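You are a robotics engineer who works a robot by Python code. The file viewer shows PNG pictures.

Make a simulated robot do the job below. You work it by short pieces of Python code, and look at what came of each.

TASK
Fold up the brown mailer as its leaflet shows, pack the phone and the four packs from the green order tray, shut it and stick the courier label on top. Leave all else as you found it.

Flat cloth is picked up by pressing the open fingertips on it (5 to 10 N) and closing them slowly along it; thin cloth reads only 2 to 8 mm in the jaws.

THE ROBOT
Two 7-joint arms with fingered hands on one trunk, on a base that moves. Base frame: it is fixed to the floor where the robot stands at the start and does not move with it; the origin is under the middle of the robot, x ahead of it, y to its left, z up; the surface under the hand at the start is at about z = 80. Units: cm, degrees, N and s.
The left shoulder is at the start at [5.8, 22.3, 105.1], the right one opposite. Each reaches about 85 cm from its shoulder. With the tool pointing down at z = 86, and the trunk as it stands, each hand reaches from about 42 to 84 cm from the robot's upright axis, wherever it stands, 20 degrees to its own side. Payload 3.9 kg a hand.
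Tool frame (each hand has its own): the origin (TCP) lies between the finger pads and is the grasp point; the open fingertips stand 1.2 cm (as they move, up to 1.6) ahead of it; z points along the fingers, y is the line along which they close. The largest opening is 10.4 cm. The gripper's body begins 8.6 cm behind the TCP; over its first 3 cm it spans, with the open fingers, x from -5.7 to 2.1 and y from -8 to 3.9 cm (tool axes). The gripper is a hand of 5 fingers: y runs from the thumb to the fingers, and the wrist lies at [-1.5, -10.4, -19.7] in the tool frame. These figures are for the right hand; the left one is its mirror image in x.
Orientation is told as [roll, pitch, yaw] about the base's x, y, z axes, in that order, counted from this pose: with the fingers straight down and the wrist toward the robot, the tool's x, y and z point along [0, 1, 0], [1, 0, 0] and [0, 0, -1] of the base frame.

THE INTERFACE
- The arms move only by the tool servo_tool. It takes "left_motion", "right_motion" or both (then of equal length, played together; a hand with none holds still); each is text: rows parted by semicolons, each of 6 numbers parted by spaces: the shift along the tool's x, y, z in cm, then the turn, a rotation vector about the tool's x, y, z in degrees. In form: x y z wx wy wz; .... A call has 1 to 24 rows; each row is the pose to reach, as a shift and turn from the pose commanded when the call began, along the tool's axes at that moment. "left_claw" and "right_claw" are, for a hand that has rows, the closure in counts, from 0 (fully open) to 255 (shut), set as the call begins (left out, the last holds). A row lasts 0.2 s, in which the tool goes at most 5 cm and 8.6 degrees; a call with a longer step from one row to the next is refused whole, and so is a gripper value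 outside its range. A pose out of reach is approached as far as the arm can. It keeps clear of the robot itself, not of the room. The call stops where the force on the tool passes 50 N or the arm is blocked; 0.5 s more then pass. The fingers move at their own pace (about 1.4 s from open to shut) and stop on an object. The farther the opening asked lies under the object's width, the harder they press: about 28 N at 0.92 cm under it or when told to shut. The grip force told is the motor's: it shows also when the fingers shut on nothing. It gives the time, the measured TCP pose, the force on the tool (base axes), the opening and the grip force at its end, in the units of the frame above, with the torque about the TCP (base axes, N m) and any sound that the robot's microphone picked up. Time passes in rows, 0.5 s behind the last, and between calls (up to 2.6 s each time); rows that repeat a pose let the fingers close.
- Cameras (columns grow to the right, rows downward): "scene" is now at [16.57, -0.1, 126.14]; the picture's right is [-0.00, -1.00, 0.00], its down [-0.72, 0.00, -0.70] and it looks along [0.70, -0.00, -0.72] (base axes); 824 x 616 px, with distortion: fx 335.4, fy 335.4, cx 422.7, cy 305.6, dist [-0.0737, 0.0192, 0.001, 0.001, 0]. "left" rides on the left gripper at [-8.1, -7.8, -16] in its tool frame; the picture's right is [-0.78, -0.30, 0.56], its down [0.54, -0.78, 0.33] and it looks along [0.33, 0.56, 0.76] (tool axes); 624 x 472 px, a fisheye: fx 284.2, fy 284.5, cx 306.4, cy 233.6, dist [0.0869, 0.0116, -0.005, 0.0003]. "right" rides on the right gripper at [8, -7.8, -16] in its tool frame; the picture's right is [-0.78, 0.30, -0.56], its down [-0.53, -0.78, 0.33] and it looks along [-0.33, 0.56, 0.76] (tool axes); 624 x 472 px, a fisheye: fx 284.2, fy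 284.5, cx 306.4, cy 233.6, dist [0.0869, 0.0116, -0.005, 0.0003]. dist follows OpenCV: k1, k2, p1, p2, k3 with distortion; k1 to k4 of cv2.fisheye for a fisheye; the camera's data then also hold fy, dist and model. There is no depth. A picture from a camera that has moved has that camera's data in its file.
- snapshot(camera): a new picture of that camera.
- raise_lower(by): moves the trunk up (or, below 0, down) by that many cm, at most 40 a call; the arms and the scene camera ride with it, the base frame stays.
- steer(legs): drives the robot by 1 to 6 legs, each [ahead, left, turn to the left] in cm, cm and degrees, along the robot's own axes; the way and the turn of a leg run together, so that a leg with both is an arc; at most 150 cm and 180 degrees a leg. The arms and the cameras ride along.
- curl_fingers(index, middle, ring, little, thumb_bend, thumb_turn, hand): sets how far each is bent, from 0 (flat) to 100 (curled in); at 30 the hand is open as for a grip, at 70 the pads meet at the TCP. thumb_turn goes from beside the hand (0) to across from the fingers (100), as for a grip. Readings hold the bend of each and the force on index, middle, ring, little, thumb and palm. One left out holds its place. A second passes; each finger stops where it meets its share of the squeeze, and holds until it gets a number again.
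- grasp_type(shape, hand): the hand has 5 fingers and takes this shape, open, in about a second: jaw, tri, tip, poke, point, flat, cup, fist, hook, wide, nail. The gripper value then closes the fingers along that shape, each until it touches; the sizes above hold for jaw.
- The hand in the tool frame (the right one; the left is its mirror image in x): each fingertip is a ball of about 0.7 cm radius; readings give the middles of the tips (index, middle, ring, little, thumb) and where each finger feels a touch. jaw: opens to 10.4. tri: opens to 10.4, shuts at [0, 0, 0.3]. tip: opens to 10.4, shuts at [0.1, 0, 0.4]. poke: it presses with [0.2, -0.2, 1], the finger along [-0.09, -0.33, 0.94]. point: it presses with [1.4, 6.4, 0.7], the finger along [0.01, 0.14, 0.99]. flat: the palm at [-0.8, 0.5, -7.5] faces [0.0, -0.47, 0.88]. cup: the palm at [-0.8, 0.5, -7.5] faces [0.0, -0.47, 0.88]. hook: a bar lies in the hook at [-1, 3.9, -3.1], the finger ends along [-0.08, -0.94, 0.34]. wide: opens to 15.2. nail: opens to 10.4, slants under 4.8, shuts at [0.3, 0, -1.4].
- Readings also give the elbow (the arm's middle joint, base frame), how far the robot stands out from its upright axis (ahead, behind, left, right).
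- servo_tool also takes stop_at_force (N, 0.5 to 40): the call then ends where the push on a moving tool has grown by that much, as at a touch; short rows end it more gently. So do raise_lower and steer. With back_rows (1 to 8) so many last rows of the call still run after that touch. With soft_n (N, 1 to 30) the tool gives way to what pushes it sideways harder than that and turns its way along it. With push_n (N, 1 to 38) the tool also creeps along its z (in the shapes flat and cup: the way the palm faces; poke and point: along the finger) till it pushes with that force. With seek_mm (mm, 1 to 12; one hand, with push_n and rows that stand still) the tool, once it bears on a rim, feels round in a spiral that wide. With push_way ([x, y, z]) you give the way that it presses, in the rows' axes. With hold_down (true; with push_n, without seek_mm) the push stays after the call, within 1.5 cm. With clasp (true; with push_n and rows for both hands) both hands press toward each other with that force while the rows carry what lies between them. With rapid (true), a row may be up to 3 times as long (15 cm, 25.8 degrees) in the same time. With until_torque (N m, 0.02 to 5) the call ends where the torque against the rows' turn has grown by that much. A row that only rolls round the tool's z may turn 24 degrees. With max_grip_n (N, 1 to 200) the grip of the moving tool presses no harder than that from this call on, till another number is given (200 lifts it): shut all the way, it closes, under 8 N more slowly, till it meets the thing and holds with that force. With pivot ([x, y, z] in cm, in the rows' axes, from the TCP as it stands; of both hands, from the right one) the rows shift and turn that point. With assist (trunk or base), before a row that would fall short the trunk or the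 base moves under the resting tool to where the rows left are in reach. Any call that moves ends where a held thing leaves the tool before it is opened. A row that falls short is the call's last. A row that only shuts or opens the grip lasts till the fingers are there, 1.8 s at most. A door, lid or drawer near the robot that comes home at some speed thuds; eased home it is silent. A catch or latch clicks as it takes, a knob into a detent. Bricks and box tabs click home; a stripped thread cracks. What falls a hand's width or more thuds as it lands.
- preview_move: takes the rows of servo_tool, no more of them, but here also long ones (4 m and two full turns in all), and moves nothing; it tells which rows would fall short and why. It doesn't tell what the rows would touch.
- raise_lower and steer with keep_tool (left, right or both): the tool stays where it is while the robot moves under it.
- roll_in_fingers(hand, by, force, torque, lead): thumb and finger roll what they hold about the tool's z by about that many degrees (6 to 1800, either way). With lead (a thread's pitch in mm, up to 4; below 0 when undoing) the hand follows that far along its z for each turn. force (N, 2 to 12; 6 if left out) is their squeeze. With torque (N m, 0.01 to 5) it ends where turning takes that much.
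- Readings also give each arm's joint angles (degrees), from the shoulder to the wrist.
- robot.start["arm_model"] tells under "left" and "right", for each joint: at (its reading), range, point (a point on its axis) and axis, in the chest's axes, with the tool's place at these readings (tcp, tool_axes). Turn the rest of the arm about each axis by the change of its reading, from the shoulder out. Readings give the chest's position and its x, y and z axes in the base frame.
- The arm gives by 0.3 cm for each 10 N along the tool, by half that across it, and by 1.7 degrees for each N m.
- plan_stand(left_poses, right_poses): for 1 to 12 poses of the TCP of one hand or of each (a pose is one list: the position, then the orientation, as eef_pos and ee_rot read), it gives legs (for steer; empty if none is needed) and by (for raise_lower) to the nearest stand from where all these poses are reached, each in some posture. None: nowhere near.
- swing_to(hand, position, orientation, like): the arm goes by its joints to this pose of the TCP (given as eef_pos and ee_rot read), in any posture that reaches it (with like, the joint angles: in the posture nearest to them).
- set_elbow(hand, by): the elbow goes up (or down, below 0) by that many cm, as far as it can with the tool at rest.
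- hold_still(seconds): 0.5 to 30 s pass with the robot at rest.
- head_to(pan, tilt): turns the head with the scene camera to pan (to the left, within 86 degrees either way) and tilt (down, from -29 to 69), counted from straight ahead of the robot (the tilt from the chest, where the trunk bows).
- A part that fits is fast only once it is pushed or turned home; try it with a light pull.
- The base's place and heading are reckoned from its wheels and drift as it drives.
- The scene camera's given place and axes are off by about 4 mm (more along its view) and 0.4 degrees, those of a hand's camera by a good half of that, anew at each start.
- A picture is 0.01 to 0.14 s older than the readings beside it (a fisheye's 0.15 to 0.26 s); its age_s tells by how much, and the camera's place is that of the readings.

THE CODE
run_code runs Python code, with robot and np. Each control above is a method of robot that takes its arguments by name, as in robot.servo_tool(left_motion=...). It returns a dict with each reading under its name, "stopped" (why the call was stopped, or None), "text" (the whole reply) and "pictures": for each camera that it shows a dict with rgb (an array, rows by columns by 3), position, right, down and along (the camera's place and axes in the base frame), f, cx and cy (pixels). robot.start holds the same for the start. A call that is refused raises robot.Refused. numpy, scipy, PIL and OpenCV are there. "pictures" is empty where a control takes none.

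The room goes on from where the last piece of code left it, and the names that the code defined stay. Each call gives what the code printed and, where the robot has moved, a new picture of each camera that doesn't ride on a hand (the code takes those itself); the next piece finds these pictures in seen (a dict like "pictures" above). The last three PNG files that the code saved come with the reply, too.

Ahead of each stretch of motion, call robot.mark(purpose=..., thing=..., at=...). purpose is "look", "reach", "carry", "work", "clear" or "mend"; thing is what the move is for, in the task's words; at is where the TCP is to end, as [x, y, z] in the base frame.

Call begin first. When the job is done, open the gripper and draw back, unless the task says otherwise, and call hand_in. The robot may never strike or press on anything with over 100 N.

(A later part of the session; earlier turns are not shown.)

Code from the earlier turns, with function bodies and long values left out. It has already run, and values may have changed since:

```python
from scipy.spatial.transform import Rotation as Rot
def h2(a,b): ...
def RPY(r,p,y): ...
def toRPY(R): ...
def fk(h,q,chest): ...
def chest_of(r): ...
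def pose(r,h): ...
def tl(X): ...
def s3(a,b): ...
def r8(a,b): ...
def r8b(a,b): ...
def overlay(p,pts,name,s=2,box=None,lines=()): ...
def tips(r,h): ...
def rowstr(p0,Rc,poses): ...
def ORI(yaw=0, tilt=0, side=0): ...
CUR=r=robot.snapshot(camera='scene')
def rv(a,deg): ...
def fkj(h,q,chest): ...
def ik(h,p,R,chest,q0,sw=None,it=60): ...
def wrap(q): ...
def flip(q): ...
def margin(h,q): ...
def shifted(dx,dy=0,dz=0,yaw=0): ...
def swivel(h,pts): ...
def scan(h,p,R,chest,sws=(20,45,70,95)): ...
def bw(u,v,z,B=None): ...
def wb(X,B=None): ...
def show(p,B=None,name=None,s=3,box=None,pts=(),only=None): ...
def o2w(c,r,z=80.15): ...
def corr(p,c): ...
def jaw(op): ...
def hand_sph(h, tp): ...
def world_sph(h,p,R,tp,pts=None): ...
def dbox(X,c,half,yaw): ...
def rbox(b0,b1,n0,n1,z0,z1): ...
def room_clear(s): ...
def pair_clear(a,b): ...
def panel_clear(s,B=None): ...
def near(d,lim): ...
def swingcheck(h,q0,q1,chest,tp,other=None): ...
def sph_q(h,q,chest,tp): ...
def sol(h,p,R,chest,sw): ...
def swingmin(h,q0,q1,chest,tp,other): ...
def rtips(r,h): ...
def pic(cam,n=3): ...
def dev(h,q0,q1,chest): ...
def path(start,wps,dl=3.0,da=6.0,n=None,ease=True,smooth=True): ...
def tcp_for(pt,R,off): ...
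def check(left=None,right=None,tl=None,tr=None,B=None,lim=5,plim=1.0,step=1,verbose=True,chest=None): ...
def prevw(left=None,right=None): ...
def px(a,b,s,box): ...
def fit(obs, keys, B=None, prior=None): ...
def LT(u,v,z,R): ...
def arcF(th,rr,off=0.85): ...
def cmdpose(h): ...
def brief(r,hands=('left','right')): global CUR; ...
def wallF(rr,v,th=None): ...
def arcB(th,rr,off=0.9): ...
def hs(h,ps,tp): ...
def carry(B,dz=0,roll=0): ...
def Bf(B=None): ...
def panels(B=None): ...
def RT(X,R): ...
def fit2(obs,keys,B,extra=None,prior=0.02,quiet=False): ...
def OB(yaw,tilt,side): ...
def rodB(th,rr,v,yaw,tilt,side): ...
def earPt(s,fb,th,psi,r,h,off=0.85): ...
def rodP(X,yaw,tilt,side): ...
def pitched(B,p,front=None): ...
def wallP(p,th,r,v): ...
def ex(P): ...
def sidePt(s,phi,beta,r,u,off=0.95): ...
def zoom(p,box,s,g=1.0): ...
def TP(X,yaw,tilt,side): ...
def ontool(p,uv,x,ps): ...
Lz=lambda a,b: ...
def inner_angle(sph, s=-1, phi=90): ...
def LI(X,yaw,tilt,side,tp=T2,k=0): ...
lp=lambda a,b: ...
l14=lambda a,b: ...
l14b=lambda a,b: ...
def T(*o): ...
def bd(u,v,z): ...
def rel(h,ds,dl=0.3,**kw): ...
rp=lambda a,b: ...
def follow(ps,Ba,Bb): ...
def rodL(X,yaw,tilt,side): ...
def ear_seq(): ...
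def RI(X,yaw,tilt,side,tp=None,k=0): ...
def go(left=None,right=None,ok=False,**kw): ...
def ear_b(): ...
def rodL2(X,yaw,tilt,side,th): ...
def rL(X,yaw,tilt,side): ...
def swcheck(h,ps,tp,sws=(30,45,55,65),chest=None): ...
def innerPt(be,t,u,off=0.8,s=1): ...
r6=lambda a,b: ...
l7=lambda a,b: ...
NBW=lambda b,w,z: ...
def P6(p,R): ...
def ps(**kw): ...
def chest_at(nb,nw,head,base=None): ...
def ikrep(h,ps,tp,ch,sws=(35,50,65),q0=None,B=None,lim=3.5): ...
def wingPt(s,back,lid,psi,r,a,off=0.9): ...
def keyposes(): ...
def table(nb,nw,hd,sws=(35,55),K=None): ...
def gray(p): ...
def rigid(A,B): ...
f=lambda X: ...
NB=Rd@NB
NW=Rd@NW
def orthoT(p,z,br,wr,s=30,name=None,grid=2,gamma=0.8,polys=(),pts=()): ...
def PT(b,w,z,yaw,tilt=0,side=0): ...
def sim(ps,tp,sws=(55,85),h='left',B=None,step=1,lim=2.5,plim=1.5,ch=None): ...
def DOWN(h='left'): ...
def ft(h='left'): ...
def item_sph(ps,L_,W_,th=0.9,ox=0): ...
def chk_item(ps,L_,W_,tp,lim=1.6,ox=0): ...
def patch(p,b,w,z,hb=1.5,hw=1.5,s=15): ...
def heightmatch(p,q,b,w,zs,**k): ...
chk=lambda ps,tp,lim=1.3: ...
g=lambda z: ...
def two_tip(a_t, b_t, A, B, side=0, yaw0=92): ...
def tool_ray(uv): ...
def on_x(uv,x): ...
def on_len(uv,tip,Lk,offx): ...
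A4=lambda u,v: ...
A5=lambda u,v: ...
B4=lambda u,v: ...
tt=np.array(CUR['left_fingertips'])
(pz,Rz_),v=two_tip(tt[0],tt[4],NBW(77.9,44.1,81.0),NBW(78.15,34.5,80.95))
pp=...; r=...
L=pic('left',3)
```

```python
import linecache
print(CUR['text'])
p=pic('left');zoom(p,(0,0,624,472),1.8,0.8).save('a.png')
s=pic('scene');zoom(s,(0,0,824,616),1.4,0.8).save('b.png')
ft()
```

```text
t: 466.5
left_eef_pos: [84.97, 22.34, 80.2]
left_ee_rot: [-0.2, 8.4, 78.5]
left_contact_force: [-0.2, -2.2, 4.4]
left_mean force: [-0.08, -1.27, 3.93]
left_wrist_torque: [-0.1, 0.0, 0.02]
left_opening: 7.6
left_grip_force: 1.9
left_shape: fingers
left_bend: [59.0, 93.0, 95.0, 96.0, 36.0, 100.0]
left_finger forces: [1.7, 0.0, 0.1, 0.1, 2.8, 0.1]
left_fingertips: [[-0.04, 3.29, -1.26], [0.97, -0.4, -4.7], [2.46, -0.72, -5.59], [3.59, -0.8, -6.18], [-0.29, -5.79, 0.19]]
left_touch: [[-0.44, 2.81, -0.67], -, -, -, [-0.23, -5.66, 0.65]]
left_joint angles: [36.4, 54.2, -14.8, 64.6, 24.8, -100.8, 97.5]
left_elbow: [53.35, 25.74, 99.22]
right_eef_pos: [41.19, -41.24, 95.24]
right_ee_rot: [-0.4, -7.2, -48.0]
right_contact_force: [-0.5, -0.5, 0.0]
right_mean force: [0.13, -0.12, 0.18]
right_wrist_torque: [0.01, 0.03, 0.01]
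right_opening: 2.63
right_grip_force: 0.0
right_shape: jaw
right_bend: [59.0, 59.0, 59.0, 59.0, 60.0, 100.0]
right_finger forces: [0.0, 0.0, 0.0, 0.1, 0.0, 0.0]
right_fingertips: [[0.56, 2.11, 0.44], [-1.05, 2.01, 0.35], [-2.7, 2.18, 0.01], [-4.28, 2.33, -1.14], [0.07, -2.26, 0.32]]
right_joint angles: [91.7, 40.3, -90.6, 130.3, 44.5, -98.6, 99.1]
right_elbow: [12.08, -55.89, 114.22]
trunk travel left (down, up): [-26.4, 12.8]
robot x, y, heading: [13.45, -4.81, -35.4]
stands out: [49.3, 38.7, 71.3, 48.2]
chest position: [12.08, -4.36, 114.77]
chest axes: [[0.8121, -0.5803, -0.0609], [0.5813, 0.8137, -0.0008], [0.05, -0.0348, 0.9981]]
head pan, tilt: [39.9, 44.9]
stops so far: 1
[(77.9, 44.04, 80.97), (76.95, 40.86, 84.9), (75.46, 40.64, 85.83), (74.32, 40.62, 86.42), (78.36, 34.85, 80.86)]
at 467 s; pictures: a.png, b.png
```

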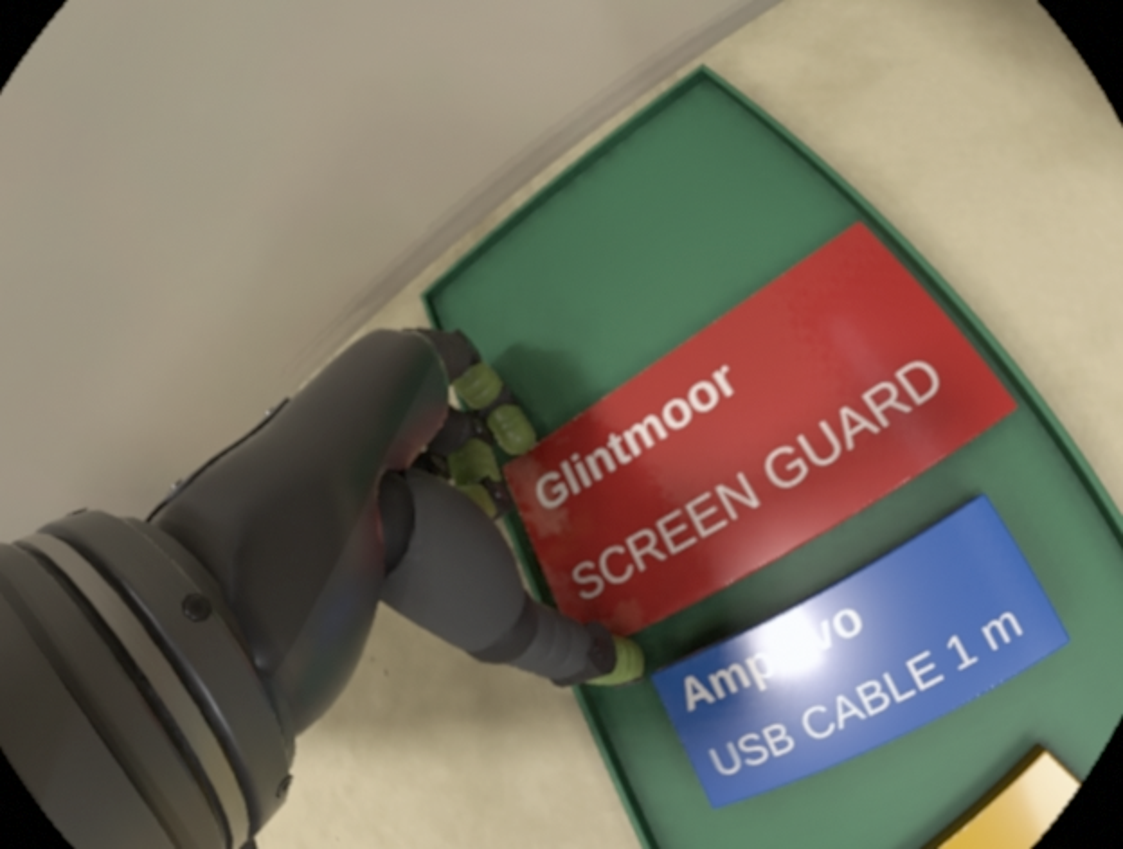

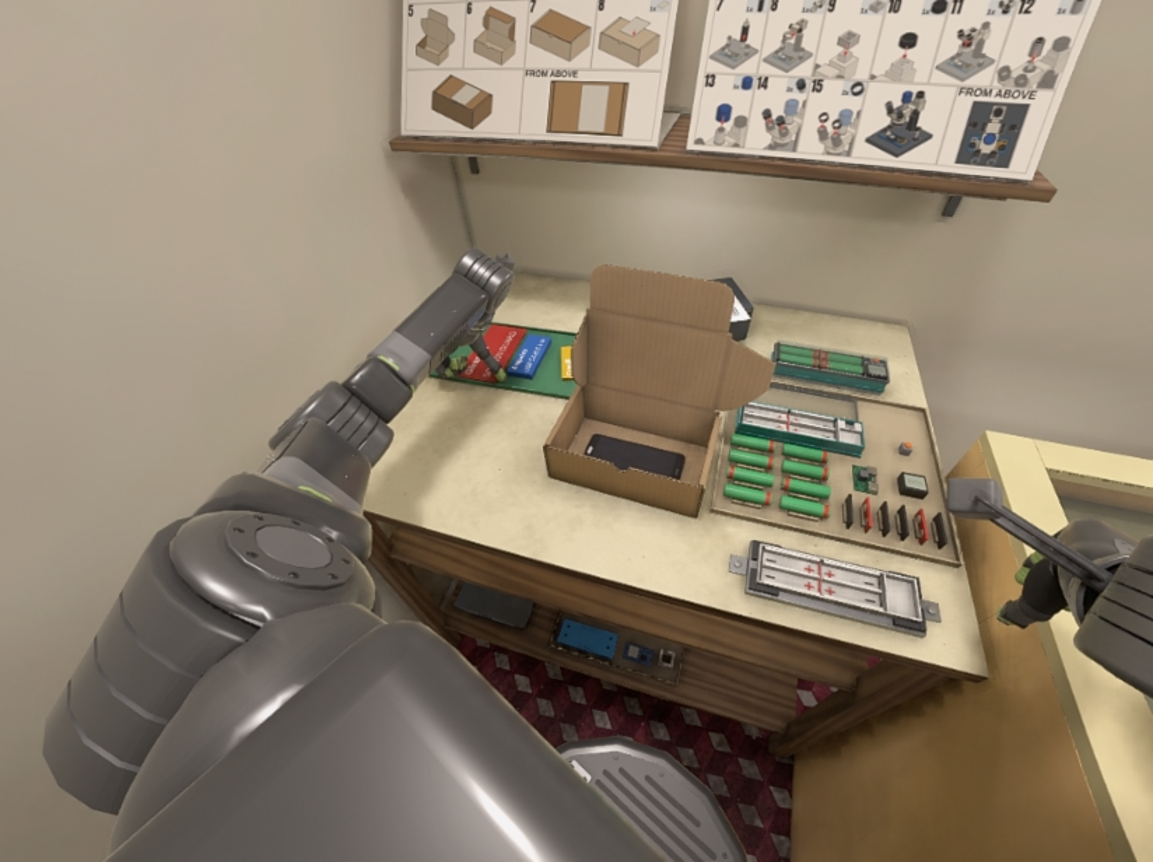

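```python
robot.mark(purpose='reach',thing='red screen guard pack',at=[85.0,22.3,80.2])
r=robot.curl_fingers(hand='left',thumb_bend=70);brief(r,['left']);ft();print(CUR['left_fingertips'],CUR['left_bend'])
if CUR['left_finger forces'][4]<5:
    r=robot.curl_fingers(hand='left',thumb_bend=72);brief(r,['left']);ft();print(CUR['left_fingertips'],CUR['left_bend'])
L=pic('left',3);zoom(L,(150,130,520,440),4,0.7).save('l.png')
```

```text
t 467.5 stopped: None
left [84.89, 22.29, 80.29] [-0.2, 8.4, 78.5] F [0.8, -2.31, 4.11] op 7.4 g 3.9 ff [2.0, 0.0, 0.0, 0.0, 5.9, 0.0] q [36, 54, -15, 65, 25, -101, 98] sw 55 {'table': 0.1}
  > left_touch: [[-0.05, 2.89, -0.83], -, -, -, [0.06, -5.24, 0.58]]
[(77.94, 43.99, 81.11), (76.88, 40.8, 84.99), (75.39, 40.58, 85.92), (74.26, 40.56, 86.51), (77.96, 35.13, 80.82)]
[[-0.15, 3.3, -1.32], [0.97, -0.4, -4.7], [2.46, -0.72, -5.59], [3.59, -0.8, -6.18], [0.03, -5.42, 0.26]] [57.0, 93.0, 95.0, 96.0, 36.0, 100.0]
at 468 s; pictures: scene, l.png
```

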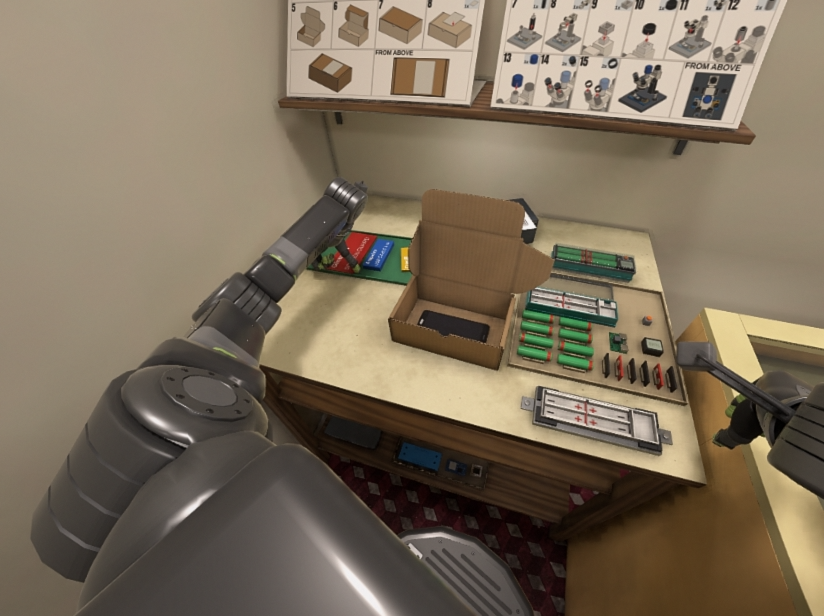

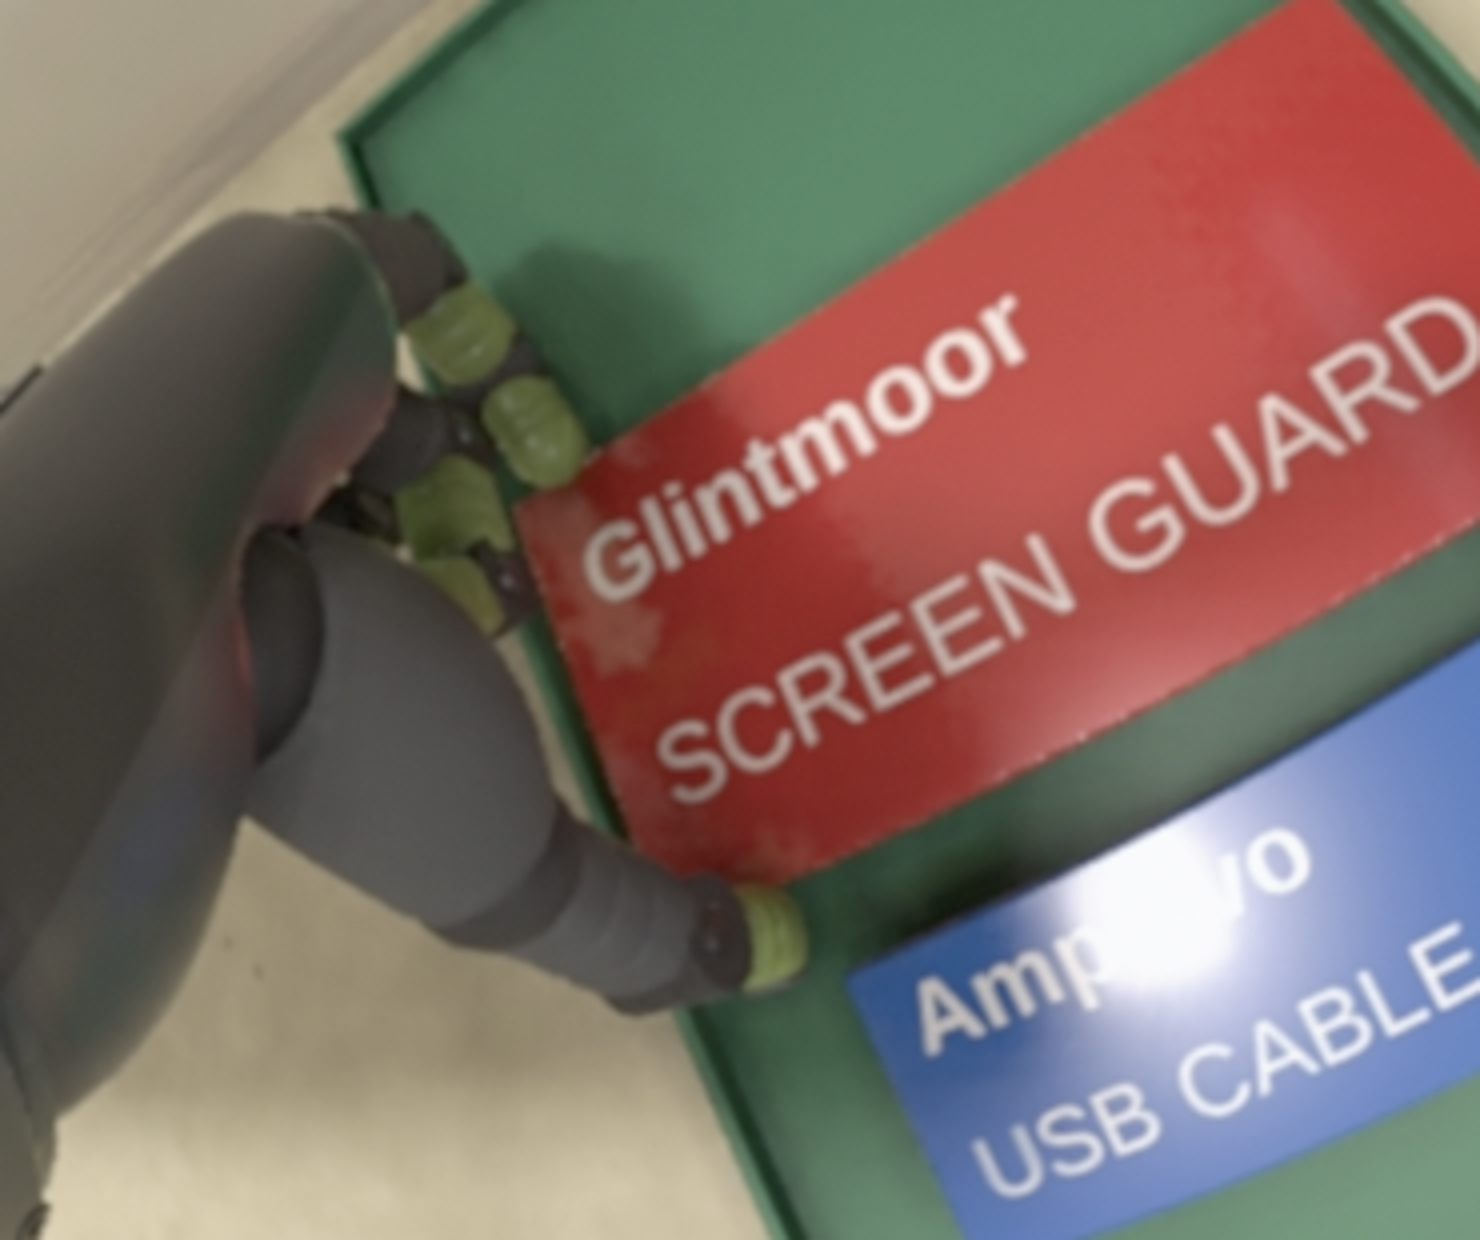

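```python
def tch(h='left'):
    p,R=pose(CUR,h);T=tips(CUR,h)
    for i,t in enumerate(CUR[h+'_touch'] if h+'_touch' in CUR else []):
        if t is None or isinstance(t,str) or len(t)!=3: continue
        w=p+R@np.array(t);d=w-T[min(i,4)]
        print(i,'touch',f(w),'rel',f(d),'below horiz',round(float(np.degrees(np.arctan2(-d[2],np.hypot(d[0],d[1])))),1),'F',CUR[h+'_finger forces'][i])
print(CUR.get('left_touch'));tch()
```

```text
[[-0.05, 2.89, -0.83], None, None, None, [0.06, -5.24, 0.58]]
0 touch (77.85, 43.51, 80.69) rel (-0.09, -0.48, -0.43) below horiz 41.1 F 2.0
4 touch (77.93, 35.26, 80.48) rel (-0.03, 0.13, -0.34) below horiz 68.6 F 5.9
at 468 s; pictures: none, as the robot has not moved
```

```python
def rot_about(pp,pt,axis,deg):
    Q=Rot.from_rotvec(np.array(axis)/np.linalg.norm(axis)*deg,degrees=True).as_matrix()
    return (pt+Q@(pp[0]-pt),Q@pp[1])
pp=pose(CUR,'left');T=tips(CUR,'left')
ax=np.cross(T[0]-T[4],[0,0,-1])
p2=rot_about(pp,T[4],ax,2.6)
print(f(p2[0]+p2[1]@np.array(CUR['left_fingertips'][0])))
p2=(p2[0]+0.12*NW+[0,0,-0.03],p2[1])
r=go(left=path(pp,[p2],n=3,ease=False),keep=True,prev=False);ft();tch();print(CUR['left_fingertips'],CUR['left_bend'])
```

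```text
(77.94, 43.99, 80.71)
t 468.6 stopped: None
left [84.96, 22.41, 80.18] [0.1, 10.5, 78.4] F [0.0, -2.2, 9.7] op 7.32 g 8.3 ff [11.2, 0.1, 0.0, 0.1, 4.5, 0.1] q [36, 54, -14, 64, 26, -100, 96] sw 54 {'table': 0.2}
  > left_touch: [[-0.18, 2.95, -0.81], -, -, -, [-0.14, -4.99, 0.36]]
[(77.89, 44.01, 81.01), (76.94, 41.11, 84.88), (75.46, 40.92, 85.81), (74.33, 40.93, 86.41), (78.15, 35.2, 80.98)]
0 touch (78.03, 43.71, 80.44) rel (0.15, -0.3, -0.58) below horiz 60.1 F 11.2
4 touch (78.15, 35.69, 80.74) rel (0.01, 0.49, -0.24) below horiz 26.3 F 4.5
[[-0.04, 3.14, -1.43], [0.97, -0.4, -4.7], [2.46, -0.72, -5.59], [3.59, -0.8, -6.18], [-0.12, -5.52, 0.21]] [59.0, 93.0, 95.0, 96.0, 35.0, 100.0]
at 469 s; pictures: scene
```

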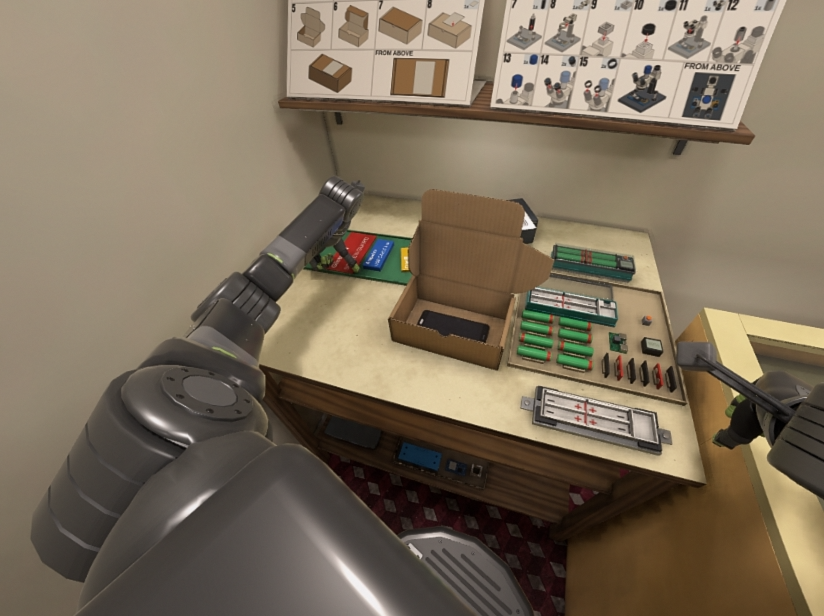

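```python
pp=pose(CUR,'left');T=tips(CUR,'left')
ax=np.cross(T[4]-T[0],[0,0,-1])
p2=rot_about(pp,T[0],ax,1.9)
r=go(left=path(pp,[p2],n=3,ease=False),keep=True,prev=False);ft();tch();print(CUR['left_fingertips'],CUR['left_bend'])
L=pic('left',3);zoom(L,(150,130,520,440),4,0.7).save('l.png')
```

```text
t 469.7 stopped: None
left [84.97, 22.42, 80.21] [-0.2, 9.1, 78.4] F [0.8, -2.8, 9.8] op 7.39 g 6.8 ff [6.4, 0.1, 0.0, 0.0, 7.2, 0.1] q [36, 54, -14, 64, 25, -100, 97] sw 55 {'table': 0.2}
  > left_touch: [[-0.3, 2.91, -0.61], -, -, -, [-0.12, -5.28, 0.51]]
[(77.94, 44.17, 80.98), (76.93, 41.0, 84.91), (75.44, 40.79, 85.84), (74.3, 40.79, 86.43), (78.18, 35.22, 80.9)]
0 touch (78.16, 43.65, 80.35) rel (0.21, -0.52, -0.62) below horiz 47.9 F 6.4
4 touch (78.15, 35.38, 80.54) rel (-0.03, 0.16, -0.36) below horiz 65.1 F 7.2
[[-0.1, 3.33, -1.31], [0.97, -0.4, -4.7], [2.46, -0.72, -5.59], [3.59, -0.8, -6.18], [-0.15, -5.5, 0.18]] [58.0, 93.0, 95.0, 96.0, 36.0, 100.0]
at 470 s; pictures: scene, l.png
```

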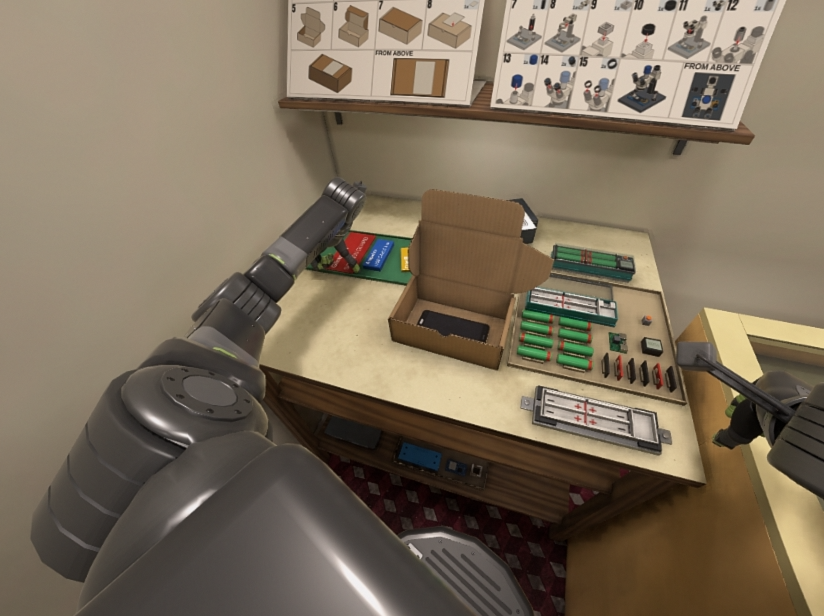

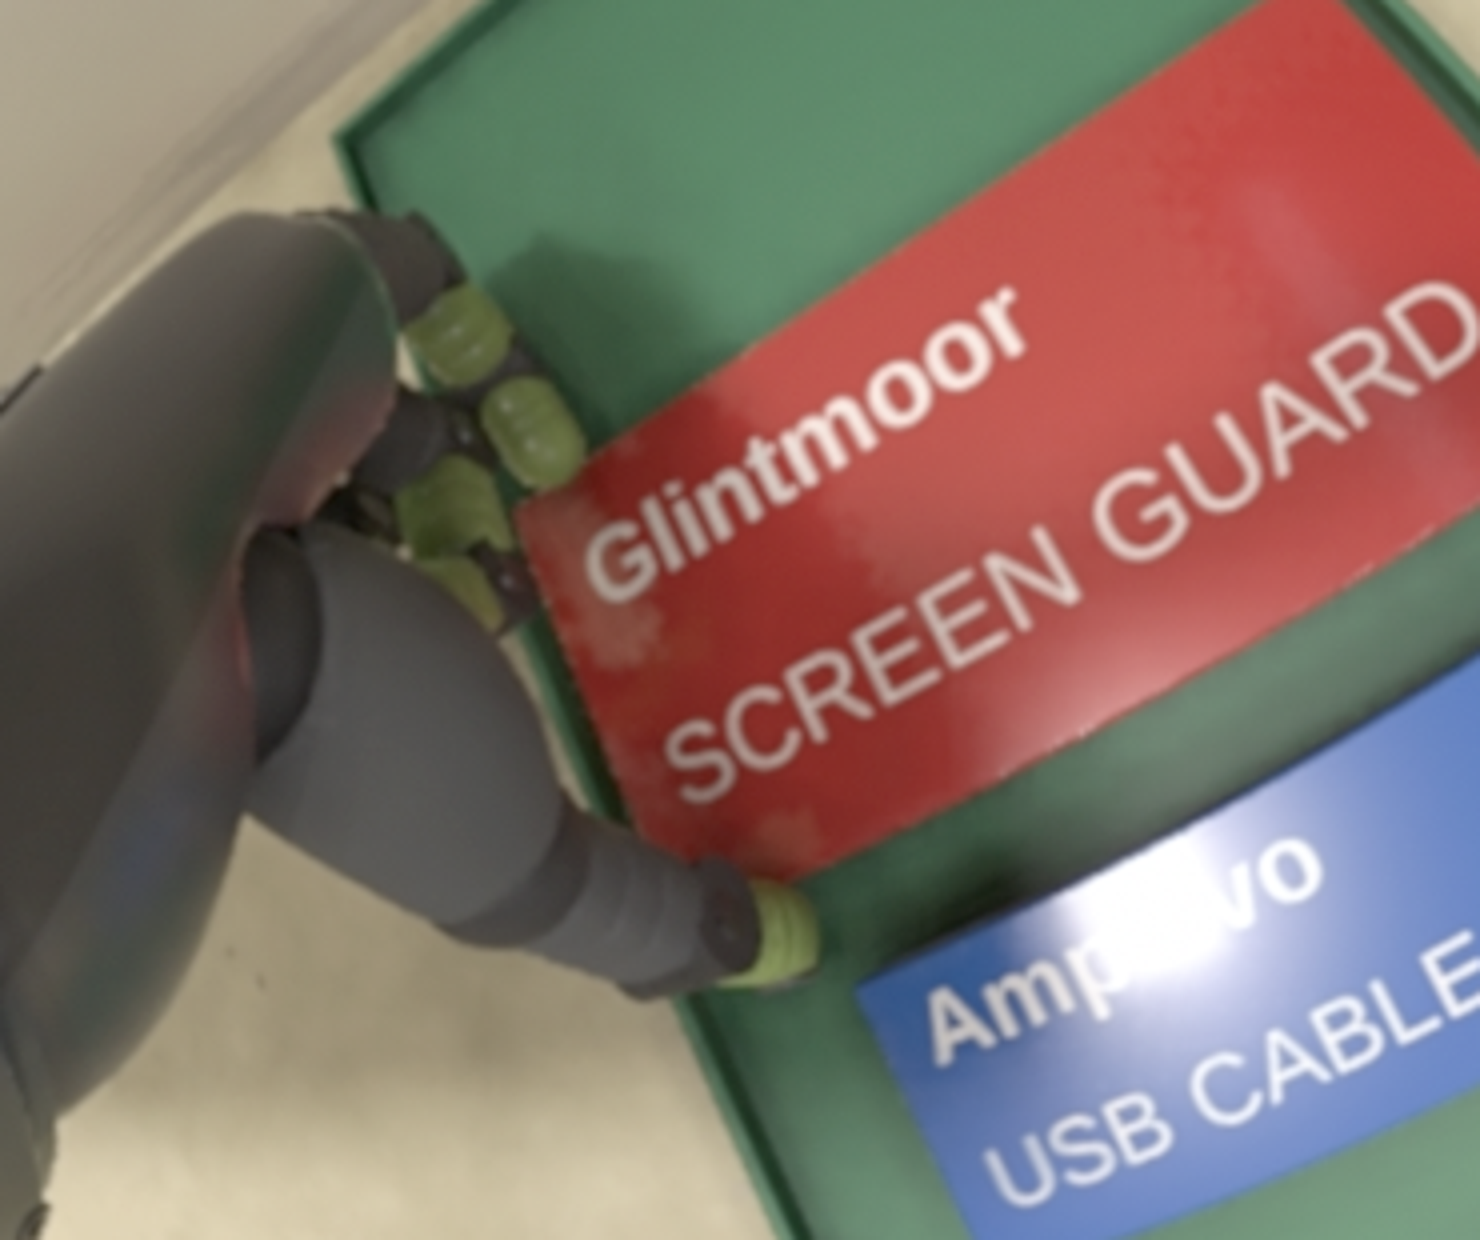

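```python
pp=pose(CUR,'left');R=pp[1]
rows=[(pp[0]+db*NB+dw*NW+[0,0,dz],R) for db,dw,dz in [(0,0,0.9),(0,0,1.7),(-0.7,0.2,2.0),(-2.1,0.8,2.0),(-3.5,1.4,1.9),(-4.5,1.8,1.75),(-4.5,1.8,1.55)]]
robot.mark(purpose='work',thing='red screen guard pack (prop it on the rim)',at=(rows[-1][0]-[0,0,0.5]).round(1).tolist())
r=go(left=rows,keep=True,prev=True,ok=True);ft();tch();print(CUR['left_fingertips'])
L=pic('left',3);S=pic('scene',3);zoom(L,(150,130,520,440),4,0.7).save('l.png');zoom(S,(280,200,420,310),10,0.7).save('s.png')
```

```text
t 471.5 stopped: None
left [80.9, 25.35, 81.24] [0.3, 8.8, 78.4] F [0.0, -0.3, 0.2] op 5.88 g 0.1 ff [0.1, 0.0, 0.0, 0.0, 0.0, 0.0] q [22, 60, -5, 78, 31, -104, 100] sw 61 {'table': 0.7}
[(73.44, 45.94, 81.97), (72.35, 42.94, 85.95), (70.87, 42.73, 86.89), (69.74, 42.72, 87.49), (73.11, 38.66, 81.49)]
[[-0.2, 3.15, -1.23], [0.97, -0.4, -4.7], [2.46, -0.72, -5.59], [3.59, -0.8, -6.18], [0.27, -3.96, 0.36]]
at 471 s; pictures: scene, l.png, s.png
```

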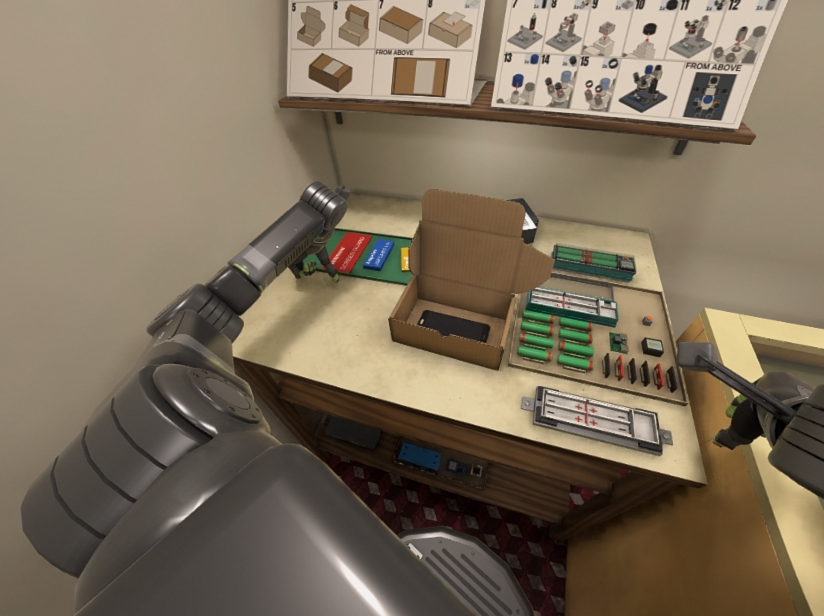

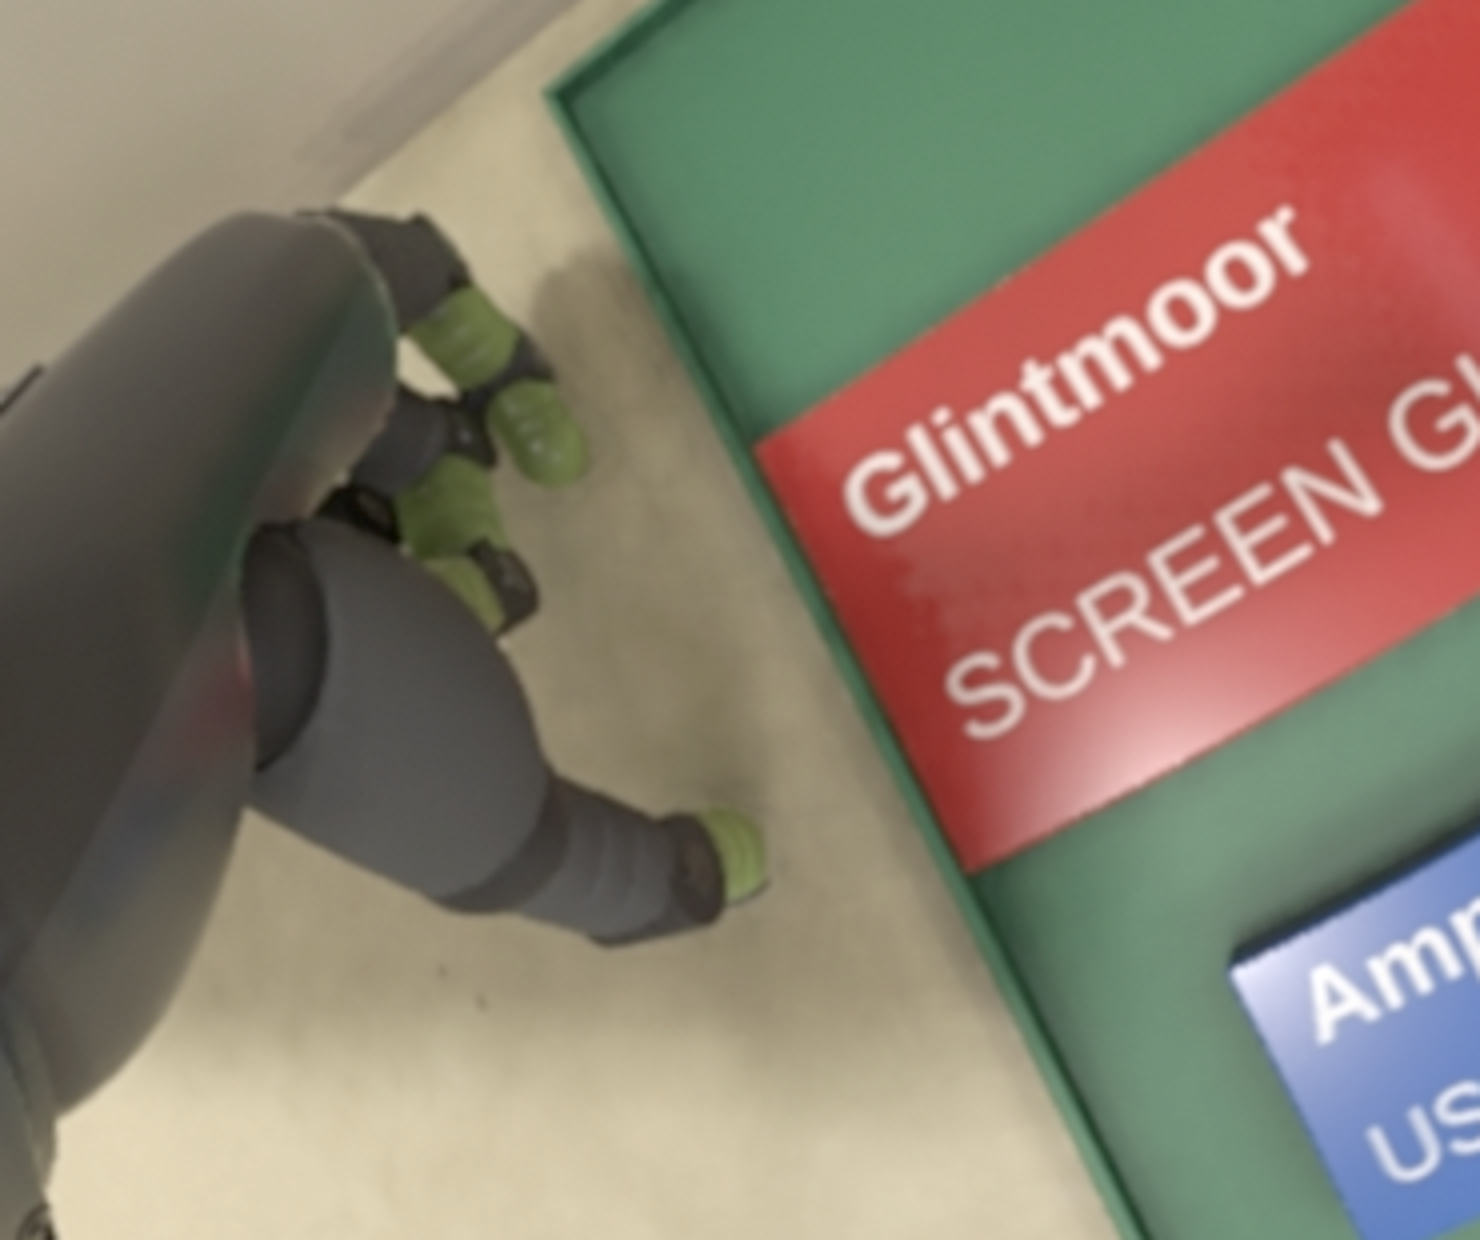

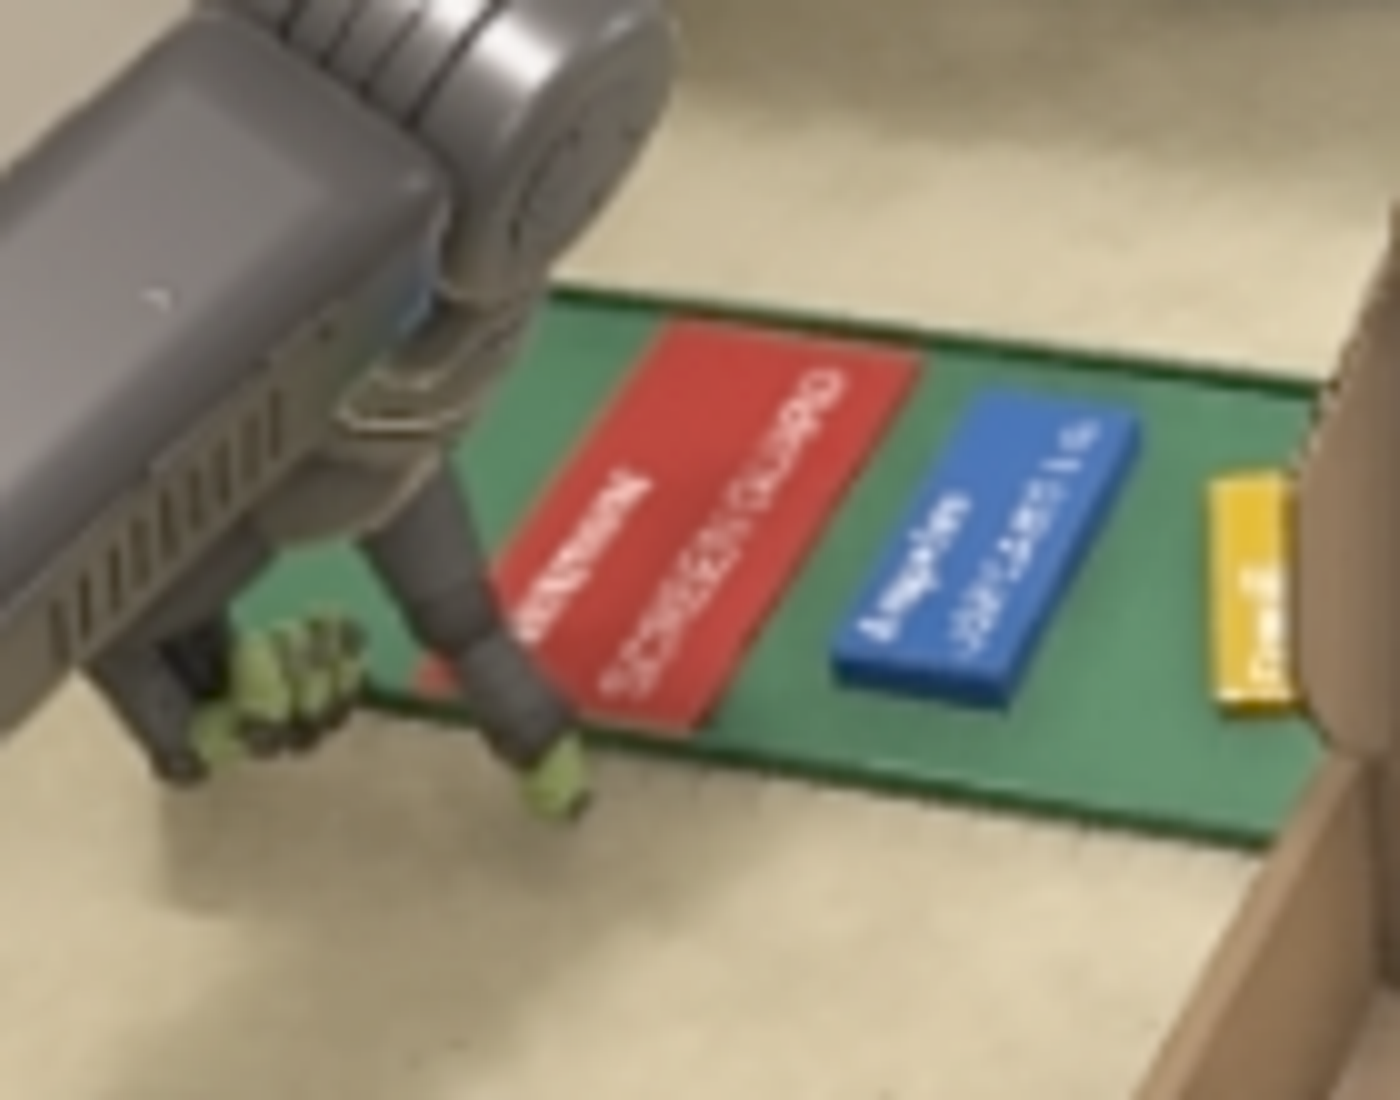

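```python
L=pic('left',6);S=pic('scene',8)
orthoT(L,80.8,(72,97),(26,55),40,'o.png',gamma=0.7,pts=list(tips(CUR,'left')[[0,4]]))
zoom(L,(250,20,624,400),3.5,0.7).save('l.png')
print(CUR['left_fingertips'],CUR['left_bend'])
for nm,uv,tip in [('idx nail3.5',A4(548,400),(-0.22,2.12,-1.37)),('idx curl74',A4(640,490),(-0.6,0.29,-0.27)),('idx tri7.7',A5(500,278),(-0.92,4.34,0.38)),('idx now',A4(505,385),(-0.2,3.15,-1.23))]:
    J=on_x(uv,tip[0]-0.6);d=np.array(tip)-J;print(nm,'DIP',J.round(2),'len',np.hypot(d[1],d[2]).round(2),'slant in',np.degrees(np.arctan2(-d[1],d[2])).round(0))
```

```text
[[-0.2, 3.15, -1.23], [0.97, -0.4, -4.7], [2.46, -0.72, -5.59], [3.59, -0.8, -6.18], [0.27, -3.96, 0.36]] [59.0, 93.0, 95.0, 96.0, 35.0, 100.0]
idx nail3.5 DIP [-0.82  3.3  -2.23] len 1.46 slant in 54.0
idx curl74 DIP [-1.2   1.69 -0.88] len 1.53 slant in 67.0
idx tri7.7 DIP [-1.52  4.71 -0.96] len 1.39 slant in 15.0
idx now DIP [-0.8   3.1  -3.41] len 2.18 slant in -1.0
at 471 s; pictures: o.png, l.png
```

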